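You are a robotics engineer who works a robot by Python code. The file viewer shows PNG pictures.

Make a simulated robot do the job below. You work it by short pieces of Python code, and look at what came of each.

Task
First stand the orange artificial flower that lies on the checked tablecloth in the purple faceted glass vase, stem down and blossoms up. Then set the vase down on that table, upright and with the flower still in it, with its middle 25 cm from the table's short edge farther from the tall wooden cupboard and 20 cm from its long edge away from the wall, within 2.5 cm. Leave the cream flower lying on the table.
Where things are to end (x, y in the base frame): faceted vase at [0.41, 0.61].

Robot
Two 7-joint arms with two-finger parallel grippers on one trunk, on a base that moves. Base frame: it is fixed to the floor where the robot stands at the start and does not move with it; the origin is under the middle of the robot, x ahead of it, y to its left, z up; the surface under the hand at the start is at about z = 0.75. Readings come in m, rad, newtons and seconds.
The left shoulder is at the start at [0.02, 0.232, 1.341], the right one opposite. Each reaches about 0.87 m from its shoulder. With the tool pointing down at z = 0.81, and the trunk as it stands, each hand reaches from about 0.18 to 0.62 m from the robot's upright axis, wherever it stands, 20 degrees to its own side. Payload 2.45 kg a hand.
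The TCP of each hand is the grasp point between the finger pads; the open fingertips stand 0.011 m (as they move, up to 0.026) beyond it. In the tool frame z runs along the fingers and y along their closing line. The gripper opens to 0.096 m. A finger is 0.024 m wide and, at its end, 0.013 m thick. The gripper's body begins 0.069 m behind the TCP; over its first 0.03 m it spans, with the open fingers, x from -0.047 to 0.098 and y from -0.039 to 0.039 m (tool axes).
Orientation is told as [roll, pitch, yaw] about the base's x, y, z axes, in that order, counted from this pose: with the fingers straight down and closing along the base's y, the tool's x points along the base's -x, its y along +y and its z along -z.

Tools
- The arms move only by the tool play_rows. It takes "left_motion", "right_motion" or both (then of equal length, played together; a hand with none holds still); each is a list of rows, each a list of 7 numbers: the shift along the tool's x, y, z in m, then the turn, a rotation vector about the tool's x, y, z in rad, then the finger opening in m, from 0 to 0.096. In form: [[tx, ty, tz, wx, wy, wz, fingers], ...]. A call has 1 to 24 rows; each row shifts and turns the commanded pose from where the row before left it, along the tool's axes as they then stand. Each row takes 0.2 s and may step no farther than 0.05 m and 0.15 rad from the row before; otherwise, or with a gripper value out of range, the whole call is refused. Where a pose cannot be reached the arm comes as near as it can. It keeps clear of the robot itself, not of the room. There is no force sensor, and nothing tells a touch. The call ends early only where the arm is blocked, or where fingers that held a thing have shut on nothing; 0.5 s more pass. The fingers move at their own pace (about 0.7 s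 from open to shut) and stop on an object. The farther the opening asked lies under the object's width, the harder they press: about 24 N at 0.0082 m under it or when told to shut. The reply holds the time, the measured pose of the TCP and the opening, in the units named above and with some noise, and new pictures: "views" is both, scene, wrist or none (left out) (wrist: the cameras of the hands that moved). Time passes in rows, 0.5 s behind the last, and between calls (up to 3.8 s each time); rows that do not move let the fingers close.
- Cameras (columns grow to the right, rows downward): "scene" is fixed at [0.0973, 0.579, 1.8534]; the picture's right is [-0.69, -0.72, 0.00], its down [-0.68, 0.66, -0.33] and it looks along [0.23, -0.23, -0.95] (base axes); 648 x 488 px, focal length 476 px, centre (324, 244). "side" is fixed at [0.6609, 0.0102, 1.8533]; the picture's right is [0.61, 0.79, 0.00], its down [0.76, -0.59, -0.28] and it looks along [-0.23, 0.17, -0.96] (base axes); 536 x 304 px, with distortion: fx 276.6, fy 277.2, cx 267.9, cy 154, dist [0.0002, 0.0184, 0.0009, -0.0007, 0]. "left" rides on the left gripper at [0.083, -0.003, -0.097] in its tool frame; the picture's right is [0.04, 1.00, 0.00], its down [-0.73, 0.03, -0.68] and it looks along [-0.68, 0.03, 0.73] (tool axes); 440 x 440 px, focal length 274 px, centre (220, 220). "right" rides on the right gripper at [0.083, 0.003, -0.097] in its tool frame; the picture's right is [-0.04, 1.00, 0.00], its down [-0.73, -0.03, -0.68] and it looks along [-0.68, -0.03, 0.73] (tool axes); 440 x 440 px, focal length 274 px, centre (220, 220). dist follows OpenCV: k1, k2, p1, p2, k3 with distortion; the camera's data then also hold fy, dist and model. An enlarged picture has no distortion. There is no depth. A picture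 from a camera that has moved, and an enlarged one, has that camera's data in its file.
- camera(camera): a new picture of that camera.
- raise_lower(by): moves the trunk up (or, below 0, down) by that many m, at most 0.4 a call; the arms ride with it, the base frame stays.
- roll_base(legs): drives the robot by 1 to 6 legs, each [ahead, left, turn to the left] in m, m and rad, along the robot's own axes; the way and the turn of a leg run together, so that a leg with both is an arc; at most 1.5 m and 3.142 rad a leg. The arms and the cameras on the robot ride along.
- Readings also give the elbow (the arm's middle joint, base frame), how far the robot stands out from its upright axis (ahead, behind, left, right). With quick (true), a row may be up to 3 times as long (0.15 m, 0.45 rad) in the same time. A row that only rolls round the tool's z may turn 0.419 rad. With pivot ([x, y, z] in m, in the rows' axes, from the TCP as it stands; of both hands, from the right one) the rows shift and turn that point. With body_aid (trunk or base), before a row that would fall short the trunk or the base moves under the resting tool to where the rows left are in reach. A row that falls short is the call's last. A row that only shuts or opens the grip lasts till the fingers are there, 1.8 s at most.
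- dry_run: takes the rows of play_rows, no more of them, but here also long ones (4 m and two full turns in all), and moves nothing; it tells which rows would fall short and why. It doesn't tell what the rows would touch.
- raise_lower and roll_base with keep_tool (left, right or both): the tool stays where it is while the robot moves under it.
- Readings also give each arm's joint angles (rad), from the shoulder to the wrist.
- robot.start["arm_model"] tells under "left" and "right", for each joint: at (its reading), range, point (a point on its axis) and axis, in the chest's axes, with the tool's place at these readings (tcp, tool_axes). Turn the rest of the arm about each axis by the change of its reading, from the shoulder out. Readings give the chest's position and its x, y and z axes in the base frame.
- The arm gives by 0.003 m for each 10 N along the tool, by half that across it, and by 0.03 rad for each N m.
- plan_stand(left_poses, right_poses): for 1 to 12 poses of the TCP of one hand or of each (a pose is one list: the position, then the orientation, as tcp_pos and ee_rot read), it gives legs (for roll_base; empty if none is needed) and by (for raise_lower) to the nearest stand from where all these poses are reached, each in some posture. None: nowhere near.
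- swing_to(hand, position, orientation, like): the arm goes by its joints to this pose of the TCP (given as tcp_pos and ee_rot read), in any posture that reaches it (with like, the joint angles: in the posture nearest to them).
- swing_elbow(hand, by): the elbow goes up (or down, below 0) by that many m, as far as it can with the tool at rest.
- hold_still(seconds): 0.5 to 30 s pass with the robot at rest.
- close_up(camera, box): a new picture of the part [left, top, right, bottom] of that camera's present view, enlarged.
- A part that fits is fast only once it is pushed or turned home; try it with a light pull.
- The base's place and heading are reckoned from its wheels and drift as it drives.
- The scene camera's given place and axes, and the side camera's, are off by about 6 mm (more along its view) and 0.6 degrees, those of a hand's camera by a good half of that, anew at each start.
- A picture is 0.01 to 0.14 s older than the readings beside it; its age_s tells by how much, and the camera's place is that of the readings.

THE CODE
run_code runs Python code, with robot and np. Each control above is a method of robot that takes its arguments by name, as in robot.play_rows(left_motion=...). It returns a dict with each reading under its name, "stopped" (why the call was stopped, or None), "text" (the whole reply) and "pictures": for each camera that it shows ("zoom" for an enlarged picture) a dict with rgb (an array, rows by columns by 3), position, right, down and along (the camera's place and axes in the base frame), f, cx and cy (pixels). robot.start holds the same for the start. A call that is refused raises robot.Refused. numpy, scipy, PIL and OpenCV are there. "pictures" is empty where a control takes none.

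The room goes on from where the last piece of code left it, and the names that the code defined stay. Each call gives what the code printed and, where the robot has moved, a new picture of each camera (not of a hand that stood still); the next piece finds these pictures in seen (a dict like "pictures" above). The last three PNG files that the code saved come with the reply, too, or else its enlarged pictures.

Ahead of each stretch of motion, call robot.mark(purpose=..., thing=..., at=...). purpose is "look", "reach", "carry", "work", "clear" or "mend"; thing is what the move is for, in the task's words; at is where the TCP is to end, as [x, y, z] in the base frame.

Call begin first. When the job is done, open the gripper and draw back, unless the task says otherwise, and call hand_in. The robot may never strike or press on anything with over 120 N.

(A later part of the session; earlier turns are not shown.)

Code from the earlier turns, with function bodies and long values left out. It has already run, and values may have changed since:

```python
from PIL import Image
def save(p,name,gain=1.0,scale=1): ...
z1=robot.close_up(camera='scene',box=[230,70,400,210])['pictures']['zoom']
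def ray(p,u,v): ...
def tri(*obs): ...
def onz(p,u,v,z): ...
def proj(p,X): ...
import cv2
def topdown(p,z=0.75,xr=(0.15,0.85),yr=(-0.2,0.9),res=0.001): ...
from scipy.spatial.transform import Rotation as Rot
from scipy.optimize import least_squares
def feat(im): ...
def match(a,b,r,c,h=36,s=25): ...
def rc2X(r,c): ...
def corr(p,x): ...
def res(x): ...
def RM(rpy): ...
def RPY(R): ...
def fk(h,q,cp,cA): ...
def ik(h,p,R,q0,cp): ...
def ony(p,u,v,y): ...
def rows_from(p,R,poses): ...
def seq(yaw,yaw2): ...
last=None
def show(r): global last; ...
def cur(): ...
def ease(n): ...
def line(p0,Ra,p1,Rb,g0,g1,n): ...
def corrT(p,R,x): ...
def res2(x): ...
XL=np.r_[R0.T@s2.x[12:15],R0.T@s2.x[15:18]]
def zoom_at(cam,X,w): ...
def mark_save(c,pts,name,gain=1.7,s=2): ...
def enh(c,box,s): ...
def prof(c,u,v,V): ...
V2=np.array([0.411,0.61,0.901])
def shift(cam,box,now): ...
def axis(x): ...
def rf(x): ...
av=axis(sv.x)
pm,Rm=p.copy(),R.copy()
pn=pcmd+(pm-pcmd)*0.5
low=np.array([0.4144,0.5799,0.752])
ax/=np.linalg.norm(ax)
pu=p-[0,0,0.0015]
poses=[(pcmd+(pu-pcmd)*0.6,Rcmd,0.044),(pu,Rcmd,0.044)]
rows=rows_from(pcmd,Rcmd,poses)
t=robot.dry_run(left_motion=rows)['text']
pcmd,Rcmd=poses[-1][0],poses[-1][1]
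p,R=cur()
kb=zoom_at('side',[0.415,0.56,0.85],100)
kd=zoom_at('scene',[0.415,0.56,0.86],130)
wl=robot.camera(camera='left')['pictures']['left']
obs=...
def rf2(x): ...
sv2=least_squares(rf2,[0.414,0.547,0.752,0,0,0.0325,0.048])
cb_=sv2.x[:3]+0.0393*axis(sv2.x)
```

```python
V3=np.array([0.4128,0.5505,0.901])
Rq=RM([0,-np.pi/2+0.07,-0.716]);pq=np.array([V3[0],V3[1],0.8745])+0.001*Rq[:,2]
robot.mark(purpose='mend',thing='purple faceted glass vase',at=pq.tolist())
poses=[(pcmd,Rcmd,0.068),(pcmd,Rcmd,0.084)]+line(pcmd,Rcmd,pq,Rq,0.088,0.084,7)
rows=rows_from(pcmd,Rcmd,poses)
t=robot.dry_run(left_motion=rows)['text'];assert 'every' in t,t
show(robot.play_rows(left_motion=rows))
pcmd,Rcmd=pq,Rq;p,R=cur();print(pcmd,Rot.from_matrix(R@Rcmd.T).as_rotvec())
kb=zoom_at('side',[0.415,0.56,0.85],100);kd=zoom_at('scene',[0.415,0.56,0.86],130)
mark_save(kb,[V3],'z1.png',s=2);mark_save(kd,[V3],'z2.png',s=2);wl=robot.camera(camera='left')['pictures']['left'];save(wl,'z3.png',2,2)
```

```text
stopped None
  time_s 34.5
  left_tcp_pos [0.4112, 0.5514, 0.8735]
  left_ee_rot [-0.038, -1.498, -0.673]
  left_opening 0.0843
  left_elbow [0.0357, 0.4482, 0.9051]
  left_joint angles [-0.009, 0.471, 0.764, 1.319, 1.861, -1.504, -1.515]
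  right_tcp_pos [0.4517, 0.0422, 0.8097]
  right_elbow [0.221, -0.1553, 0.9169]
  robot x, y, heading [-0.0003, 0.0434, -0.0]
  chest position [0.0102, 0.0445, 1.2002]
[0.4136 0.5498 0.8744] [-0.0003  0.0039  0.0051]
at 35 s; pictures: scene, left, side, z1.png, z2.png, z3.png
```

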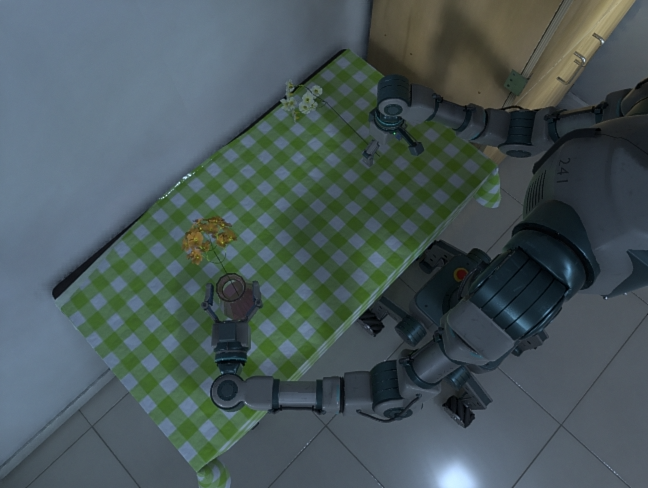

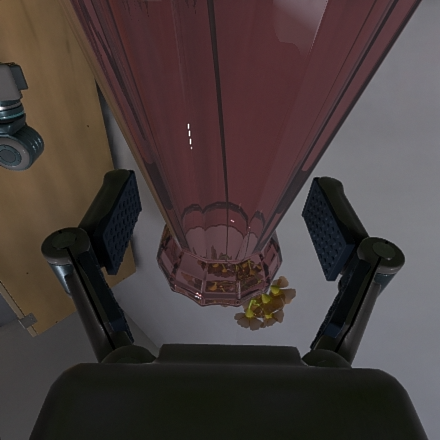

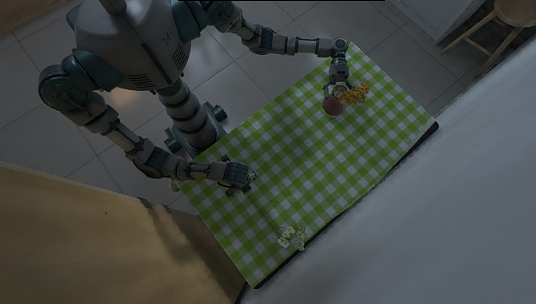

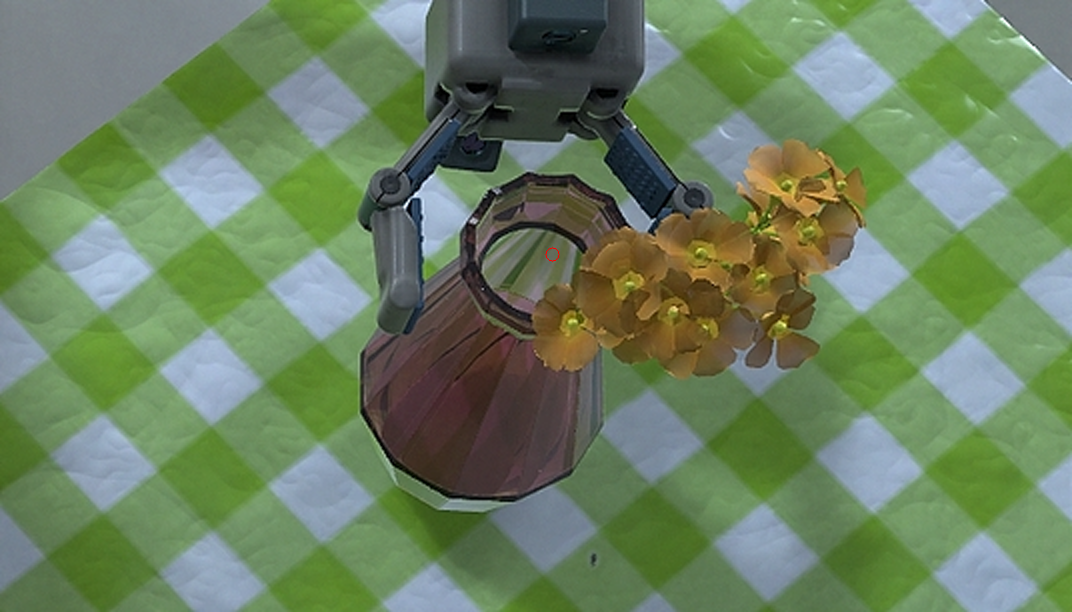

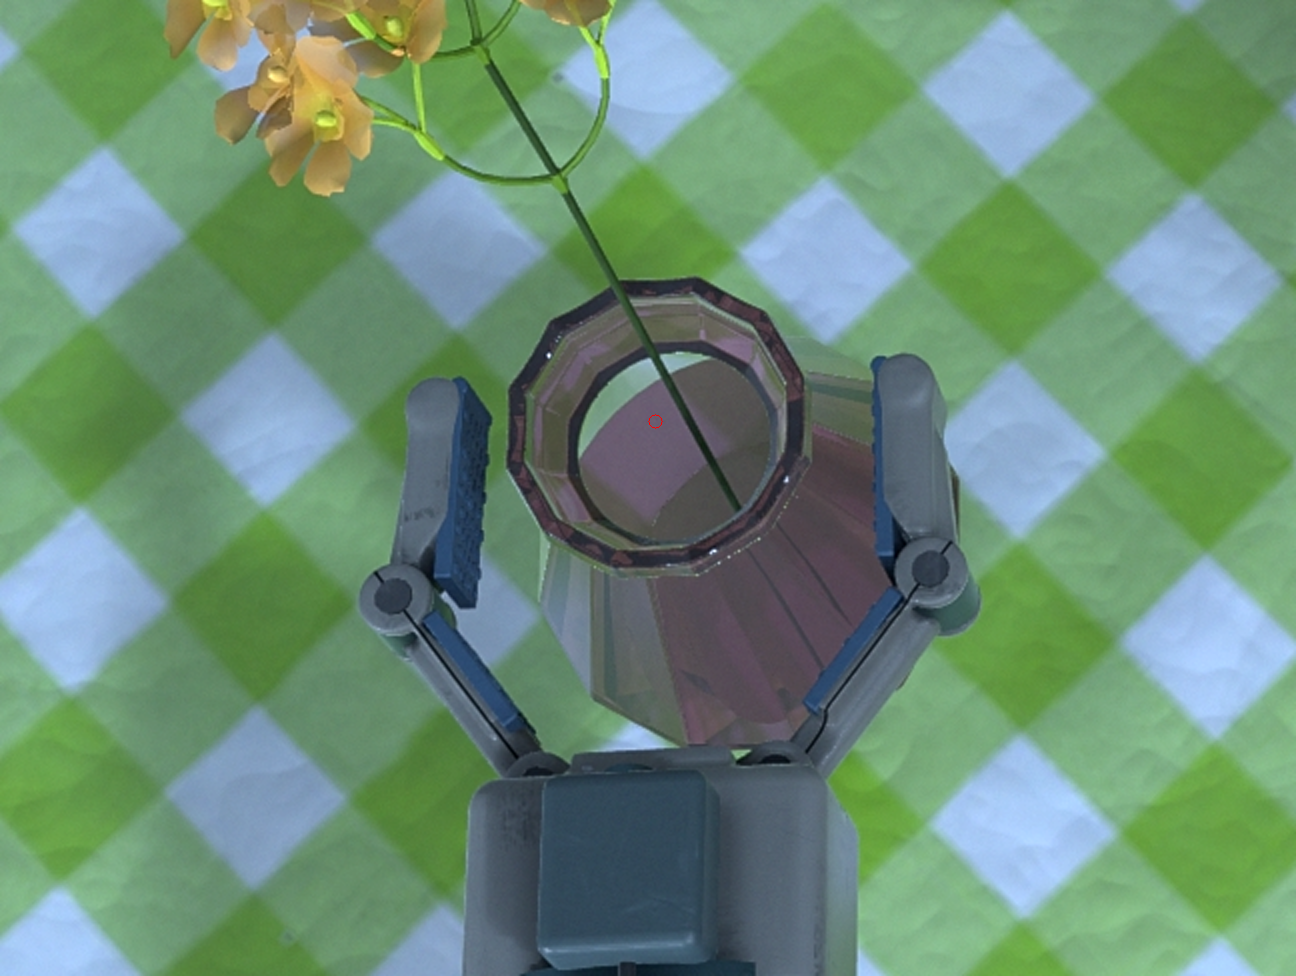

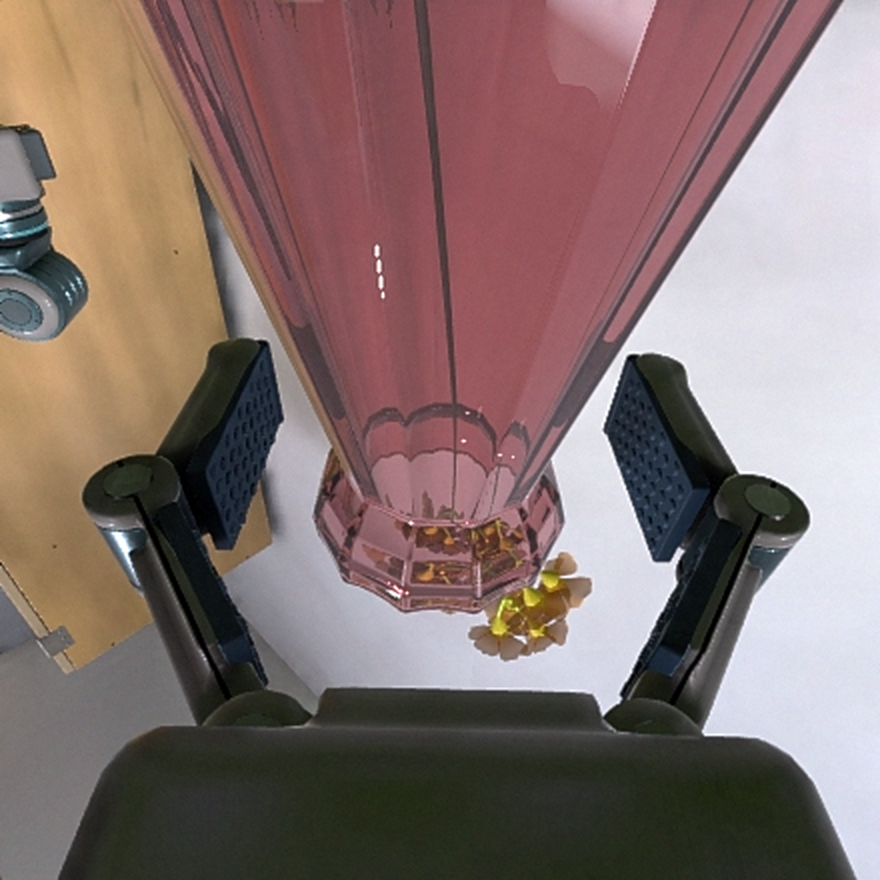

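```python
z_stand=p[2];p_stand=p.copy()
robot.mark(purpose='carry',thing='purple faceted glass vase',at=[0.411,0.610,0.874])
rr=robot.play_rows(left_motion=[[0,0,0,0,0,0,0.064],[0,0,0,0,0,0,0.0]],views='wrist');show(rr);wg=rr['pictures']['left']
pn=pcmd+[0,0,0.012]
show(robot.play_rows(left_motion=rows_from(pcmd,Rcmd,line(pcmd,Rcmd,pn,Rcmd,0,0,3))))
pcmd=pn;p,R=cur();print(pcmd,Rot.from_matrix(R@Rcmd.T).as_rotvec())
wl=robot.camera(camera='left')['pictures']['left']
Image.fromarray(np.clip(np.hstack([wg['rgb'],wl['rgb']])*2.,0,255).astype(np.uint8)).resize((1320,660)).save('z1.png')
kd=zoom_at('scene',[0.415,0.56,0.86],130);mark_save(kd,[V3],'z2.png',s=2)
```

```text
stopped None
  time_s 36.3
  left_tcp_pos [0.4108, 0.5511, 0.8736]
  left_ee_rot [0.026, -1.501, -0.736]
  left_opening 0.0569
  left_elbow [0.0393, 0.4475, 0.9037]
  left_joint angles [-0.01, 0.469, 0.764, 1.319, 1.861, -1.506, -1.518]
  right_tcp_pos [0.4516, 0.0422, 0.8097]
  right_elbow [0.221, -0.1553, 0.9169]
  robot x, y, heading [-0.0003, 0.0434, -0.0]
  chest position [0.0102, 0.0445, 1.2002]
stopped None
  time_s 37.2
  left_tcp_pos [0.4106, 0.5508, 0.886]
  left_ee_rot [-0.019, -1.499, -0.694]
  left_opening 0.0569
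  left_elbow [0.0316, 0.4467, 0.9033]
  left_joint angles [-0.017, 0.473, 0.771, 1.36, 1.862, -1.499, -1.478]
  right_tcp_pos [0.4518, 0.0423, 0.8097]
  right_elbow [0.221, -0.1553, 0.9169]
  robot x, y, heading [-0.0003, 0.0434, -0.0]
  chest position [0.0105, 0.0449, 1.2002]
[0.4136 0.5498 0.8864] [0.0001 0.0022 0.003 ]
at 37 s; pictures: scene, left, side, z1.png, z2.png
```

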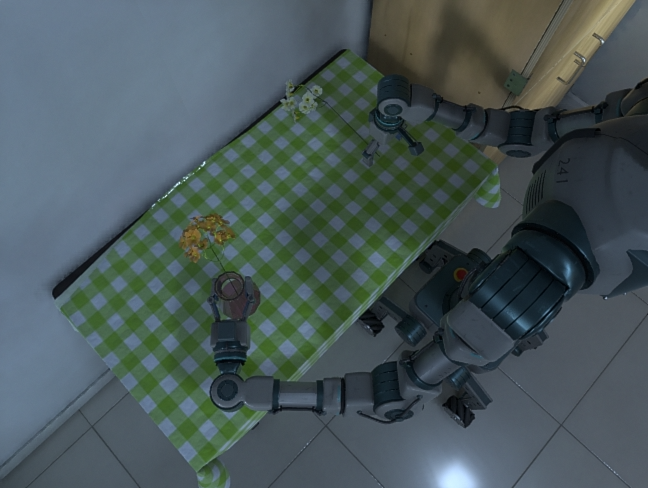

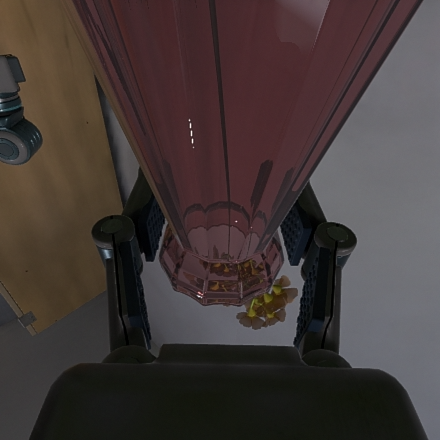

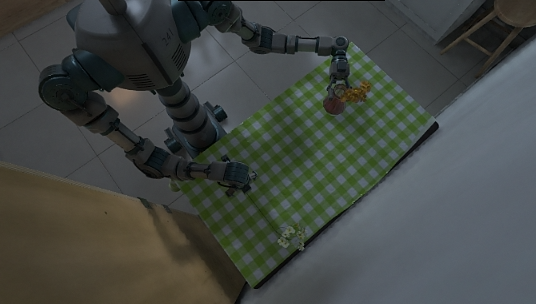

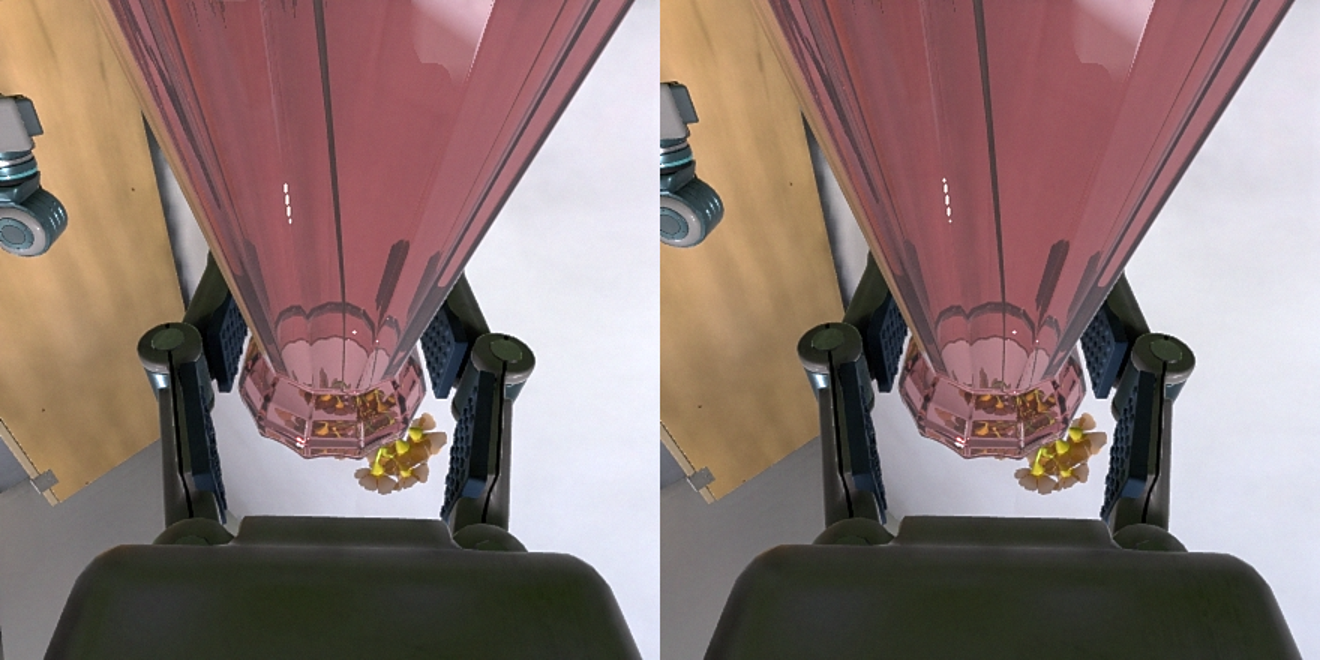

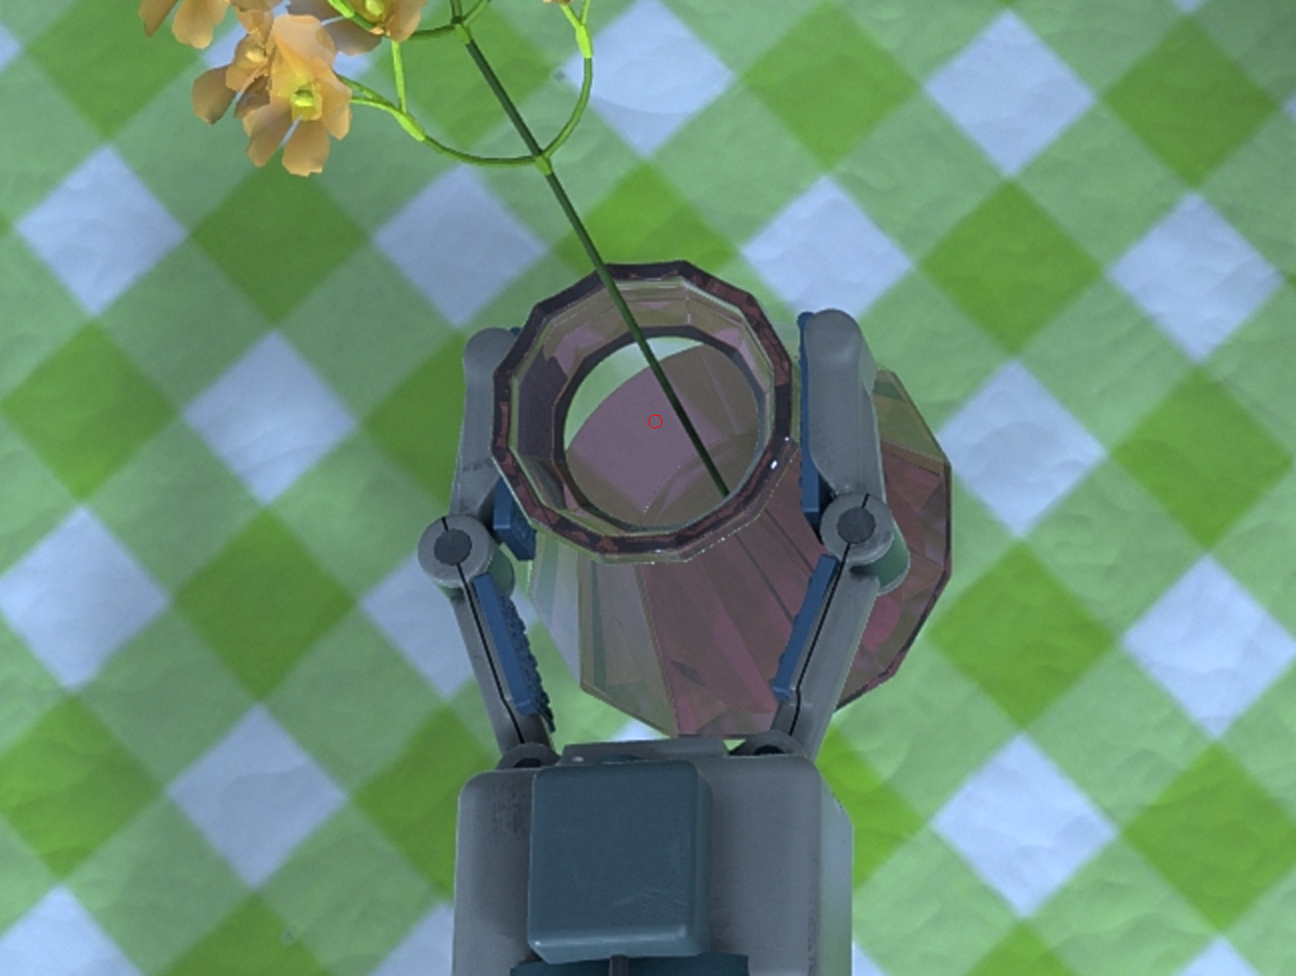

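```python
pn=pcmd+[0.411-V3[0],0.6105-V3[1],0]
pdn=pn-[0,0,0.0128]
t=robot.dry_run(left_motion=rows_from(pcmd,Rcmd,[(pn,Rcmd,0),(pdn,Rcmd,0)]))['text'];assert 'every' in t,t
robot.mark(purpose='carry',thing='purple faceted glass vase',at=pdn.tolist())
show(robot.play_rows(left_motion=rows_from(pcmd,Rcmd,line(pcmd,Rcmd,pn,Rcmd,0,0,7)),views='wrist'));pcmd=pn
def slip(a_,b_):
    m=cv2.matchTemplate(b_['rgb'][225:320,140:250],a_['rgb'][240:305,160:230],cv2.TM_CCOEFF_NORMED);i,j=np.unravel_index(m.argmax(),m.shape);return i-15,j-20,m.max()
sl_=slip(wg,last['pictures']['left']);print(sl_)
if abs(sl_[0])<=2 and abs(sl_[1])<=2 and abs(last['left_opening']-0.0569)<0.001:
    show(robot.play_rows(left_motion=rows_from(pcmd,Rcmd,line(pcmd,Rcmd,pdn,Rcmd,0,0,4))));pcmd=pdn
p,R=cur();print(pcmd,Rot.from_matrix(R@Rcmd.T).as_rotvec())
kd=zoom_at('scene',V2-[0,0,0.04],130);kb=zoom_at('side',V2-[0,0,0.05],100)
mark_save(kd,[V2],'z1.png');mark_save(kb,[V2],'z2.png')
```

```text
stopped None
  time_s 39.6
  left_tcp_pos [0.4093, 0.6106, 0.8852]
  left_ee_rot [-0.013, -1.5, -0.699]
  left_opening 0.0569
  left_elbow [0.0608, 0.4914, 0.9323]
  left_joint angles [0.073, 0.609, 0.778, 1.087, 1.888, -1.599, -1.576]
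  right_tcp_pos [0.4518, 0.0423, 0.8096]
  right_elbow [0.219, -0.1573, 0.9175]
  robot x, y, heading [-0.0003, 0.0434, -0.0]
  chest position [0.0107, 0.0453, 1.2002]
(np.int64(0), np.int64(0), np.float32(0.9047939))
stopped None
  time_s 40.6
  left_tcp_pos [0.4094, 0.6083, 0.8731]
  left_ee_rot [0.022, -1.502, -0.734]
  left_opening 0.0569
  left_elbow [0.0616, 0.4865, 0.9325]
  left_joint angles [0.082, 0.606, 0.77, 1.047, 1.883, -1.604, -1.616]
  right_tcp_pos [0.4516, 0.0421, 0.8098]
  right_elbow [0.2201, -0.1557, 0.9183]
  robot x, y, heading [-0.0003, 0.0434, -0.0]
  chest position [0.0105, 0.0451, 1.2002]
[0.4118 0.6098 0.8736] [ 0.0003 -0.0019  0.0039]
at 41 s; pictures: scene, left, side, z1.png, z2.png
```

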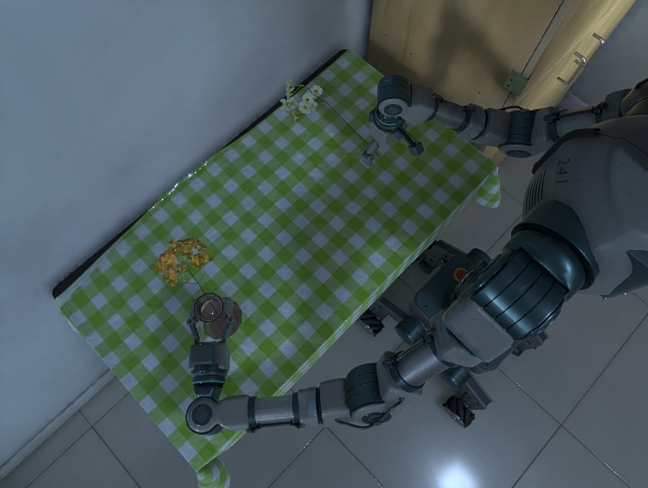

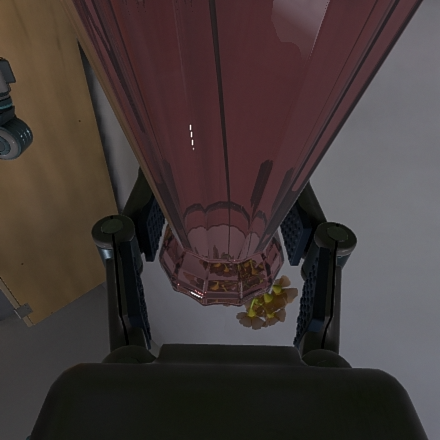

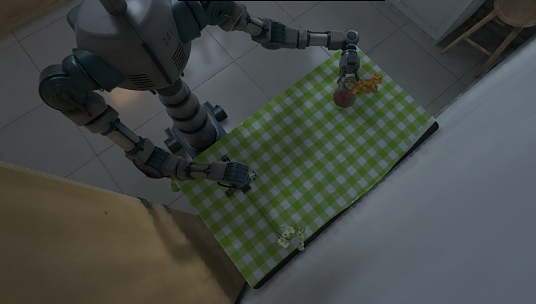

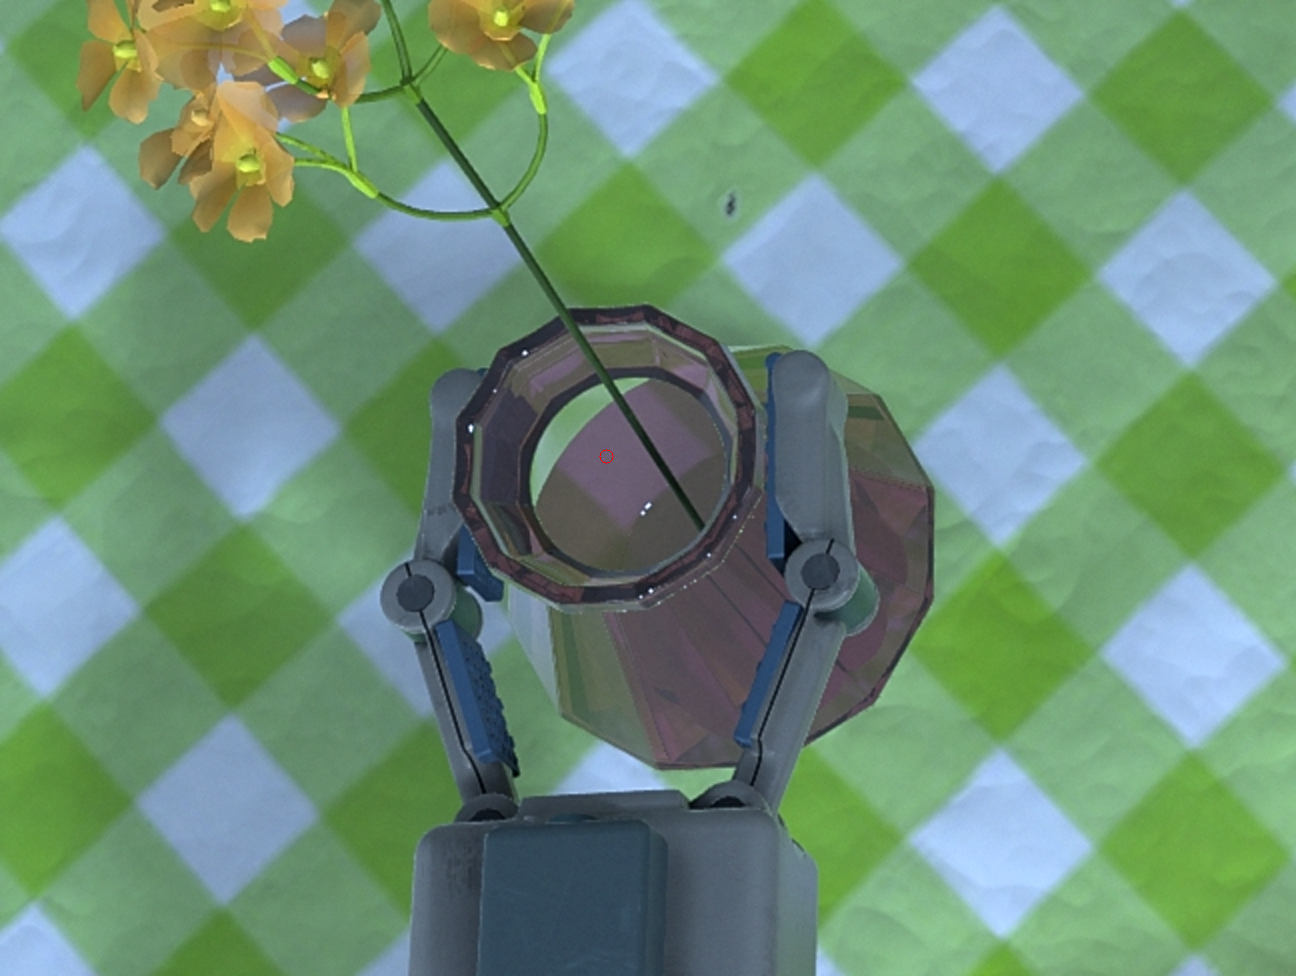

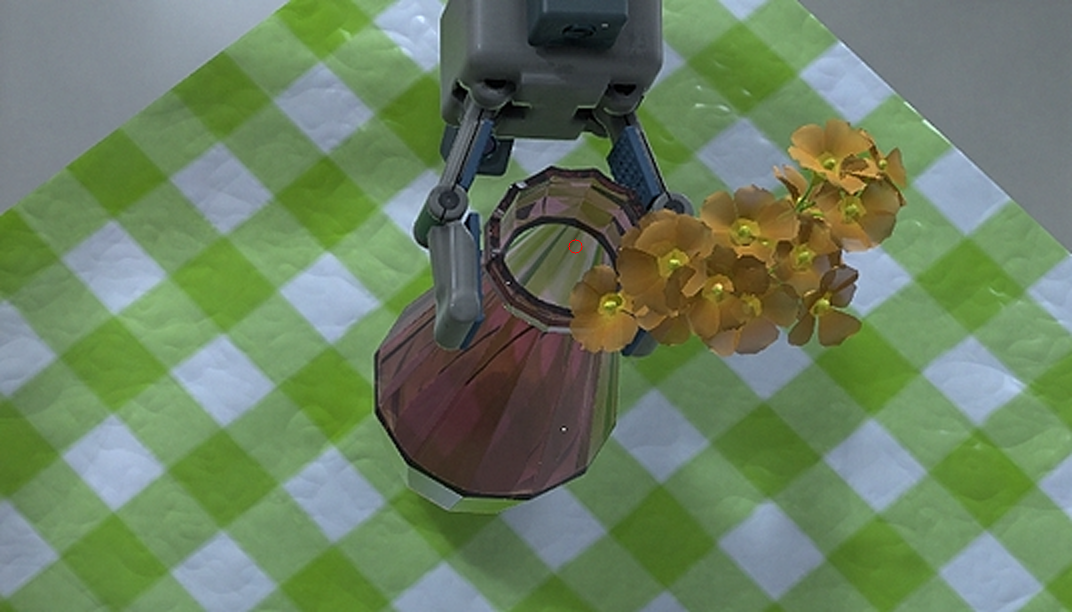

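```python
poses=[(pcmd,Rcmd,0.066),(pcmd,Rcmd,0.096)]
for s in ease(8): poses.append((pcmd-0.12*s*Rcmd[:,2]+[0,0,0.05*s**2.5],Rcmd,0.096))
rows=rows_from(pcmd,Rcmd,poses)
t=robot.dry_run(left_motion=rows)['text'];assert 'every' in t,t
robot.mark(purpose='clear',thing='purple faceted glass vase',at=poses[-1][0].tolist())
show(robot.play_rows(left_motion=rows))
p,R=cur()
kd=zoom_at('scene',V2+[0.01,0,0.02],160);kb=zoom_at('side',V2-[0,0,0.05],100)
mark_save(kd,[V2],'z1.png');mark_save(kb,[V2],'z2.png')
zn=robot.close_up(camera='scene',box=[230,70,400,210])['pictures']['zoom']
Image.fromarray(np.clip(np.hstack([z1['rgb'],zn['rgb']])*1.6,0,255).astype(np.uint8)).save('z3.png')
```

```text
stopped None
  time_s 43.7
  left_tcp_pos [0.3193, 0.6879, 0.9299]
  left_ee_rot [-0.009, -1.5, -0.701]
  left_opening 0.0958
  left_elbow [0.0247, 0.5285, 0.9735]
  left_joint angles [-0.052, 0.771, 0.969, 0.955, 1.983, -1.798, -1.574]
  right_tcp_pos [0.4516, 0.0421, 0.8097]
  right_elbow [0.2201, -0.1557, 0.9183]
  robot x, y, heading [-0.0003, 0.0434, -0.0]
  chest position [0.0103, 0.0457, 1.2003]
at 44 s; pictures: scene, left, side, z1.png, z2.png, z3.png
```

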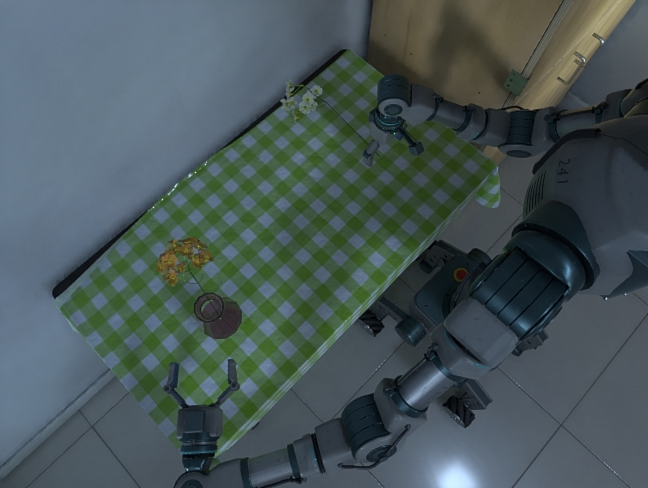

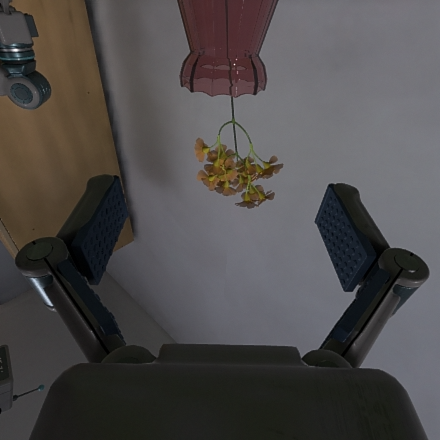

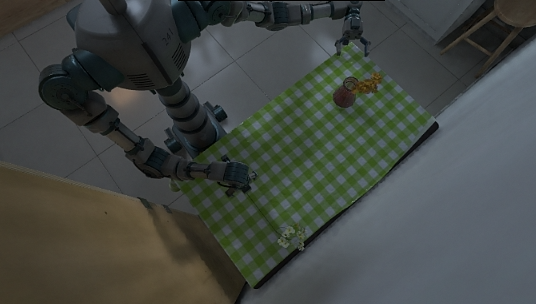

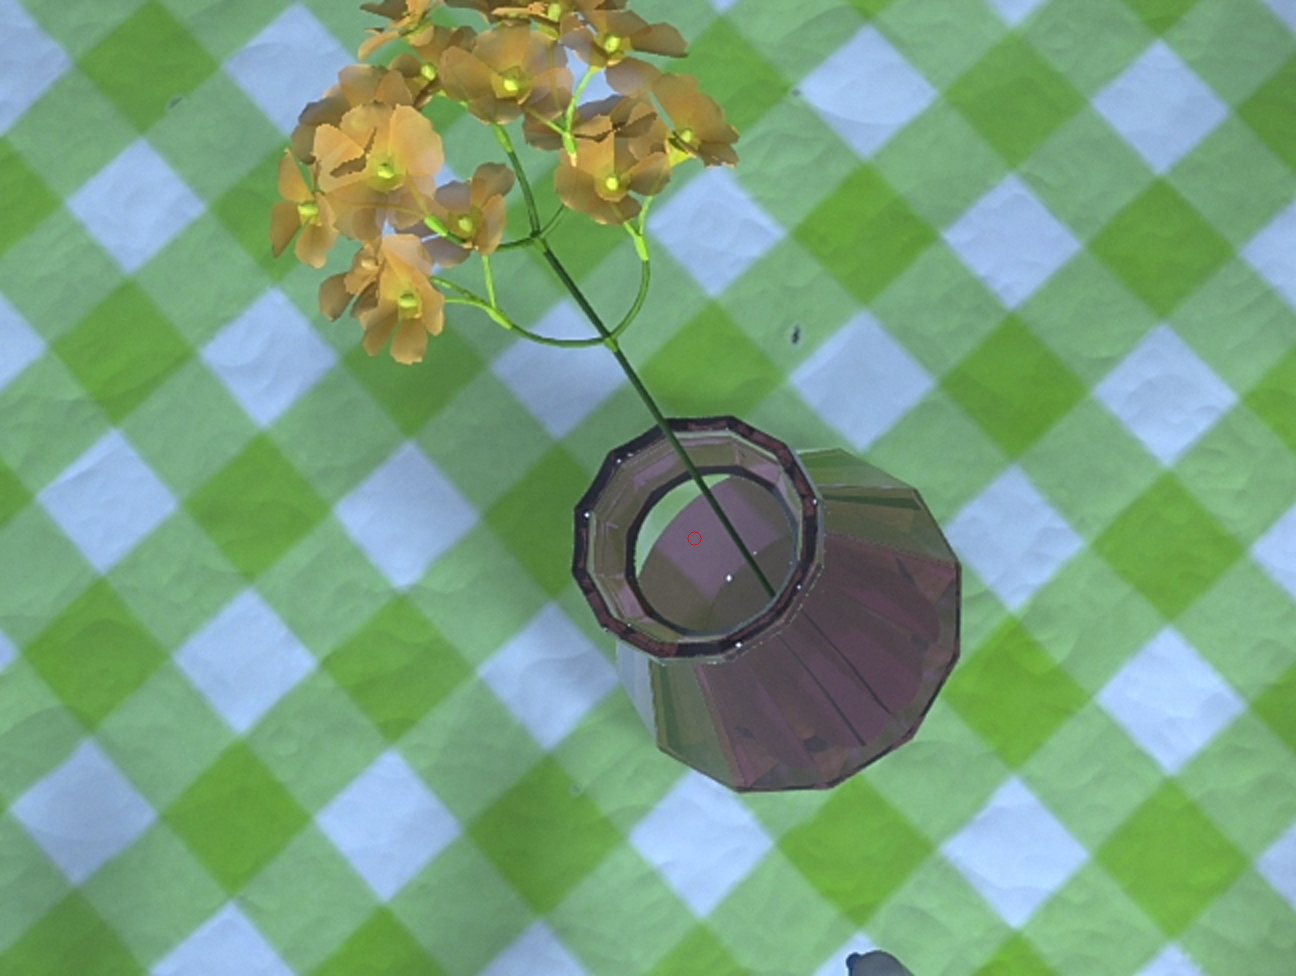

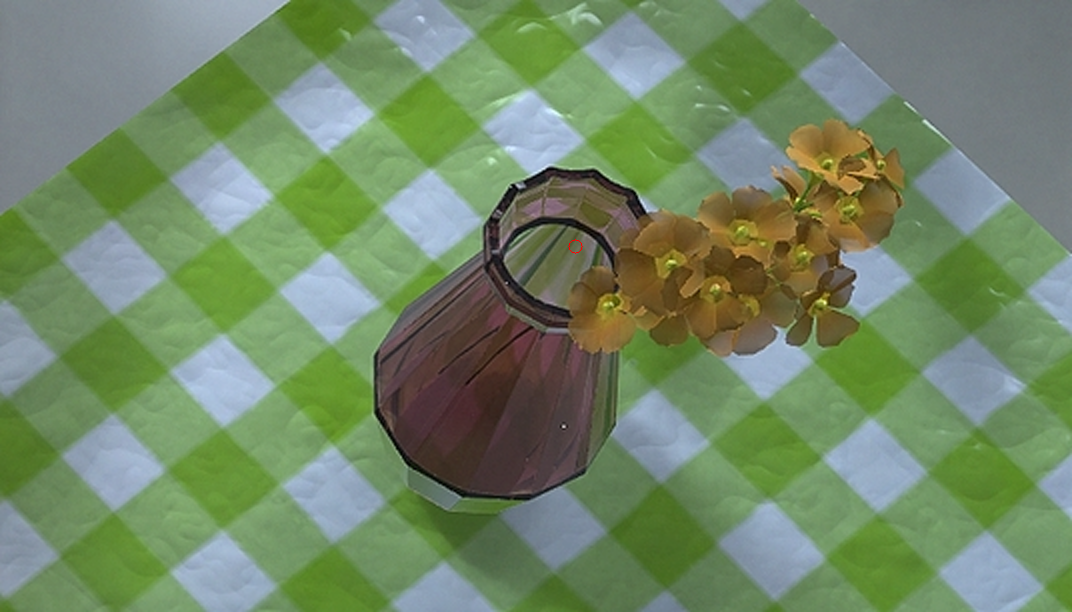

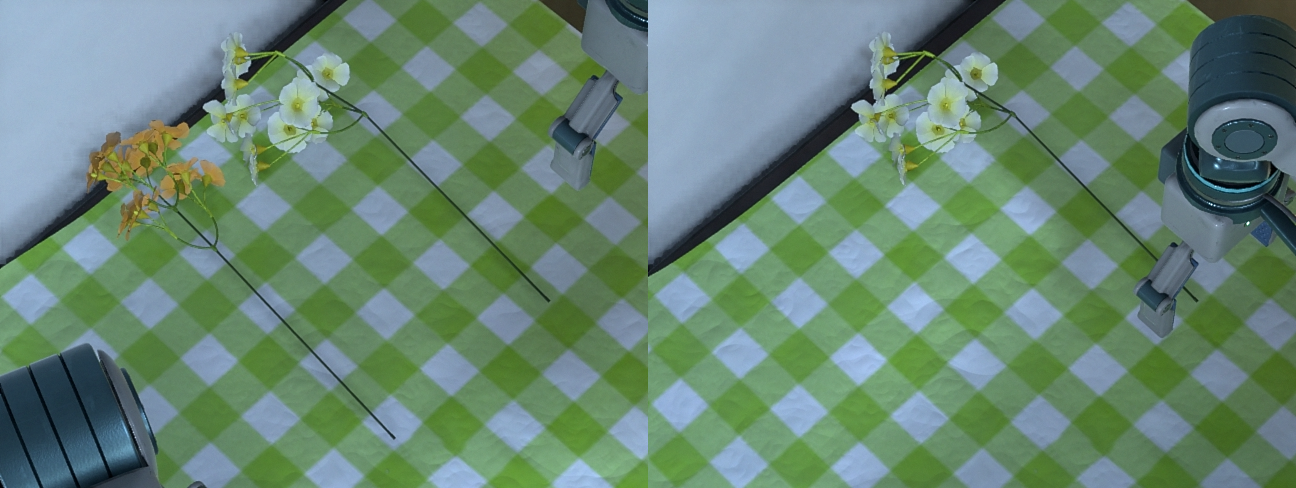

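```python
obs={'rim':[(kd,u) for u in [(667,418),(732,415),(791,446),(608,453),(575,507),(572,571),(602,629)]]+[(kb,u) for u in [(552,167),(597,169),(634,193),(511,184),(485,221)]],
 'belly':[(kd,u) for u in [(840,449),(917,487),(961,565),(960,657),(912,739),(832,788),(738,791),(658,748)]]+[(kb,u) for u in [(375,353),(375,413),(405,464),(462,496),(528,499),(585,473),(616,424)]]}
sv3=least_squares(rf2,[0.41,0.61,0.752,0,0,0.0325,0.048]);print(sv3.x,'tilt',np.degrees(np.arccos(axis(sv3.x)[2])))
print('to short edge',0.861-sv3.x[1],'to long edge',sv3.x[0]-0.2105)
wf=corrT(seen['left'],R,XL)
f1=tri((kd,611/2,340/2),(wf,234,121))[0];f2=tri((kd,538/2,238/2),(wf,237,157))[0];d=(f2-f1)/np.linalg.norm(f2-f1)
print('fork',f1,'lean',np.degrees(np.arccos(d[2])),'end',f1-0.2*d)
```

```text
[ 0.4104  0.609   0.7535 -0.0007  0.0002  0.0321  0.0491] tilt 0.04242580079729764
to short edge 0.2519586077497362 to long edge 0.19990625441227264
fork [0.4495 0.5915 0.9424] lean 19.415596301739097 end [0.3851 0.608  0.7538]
at 44 s; pictures: none, as the robot has not moved
```

Request:
hand_in()

```text
Handed in.
```

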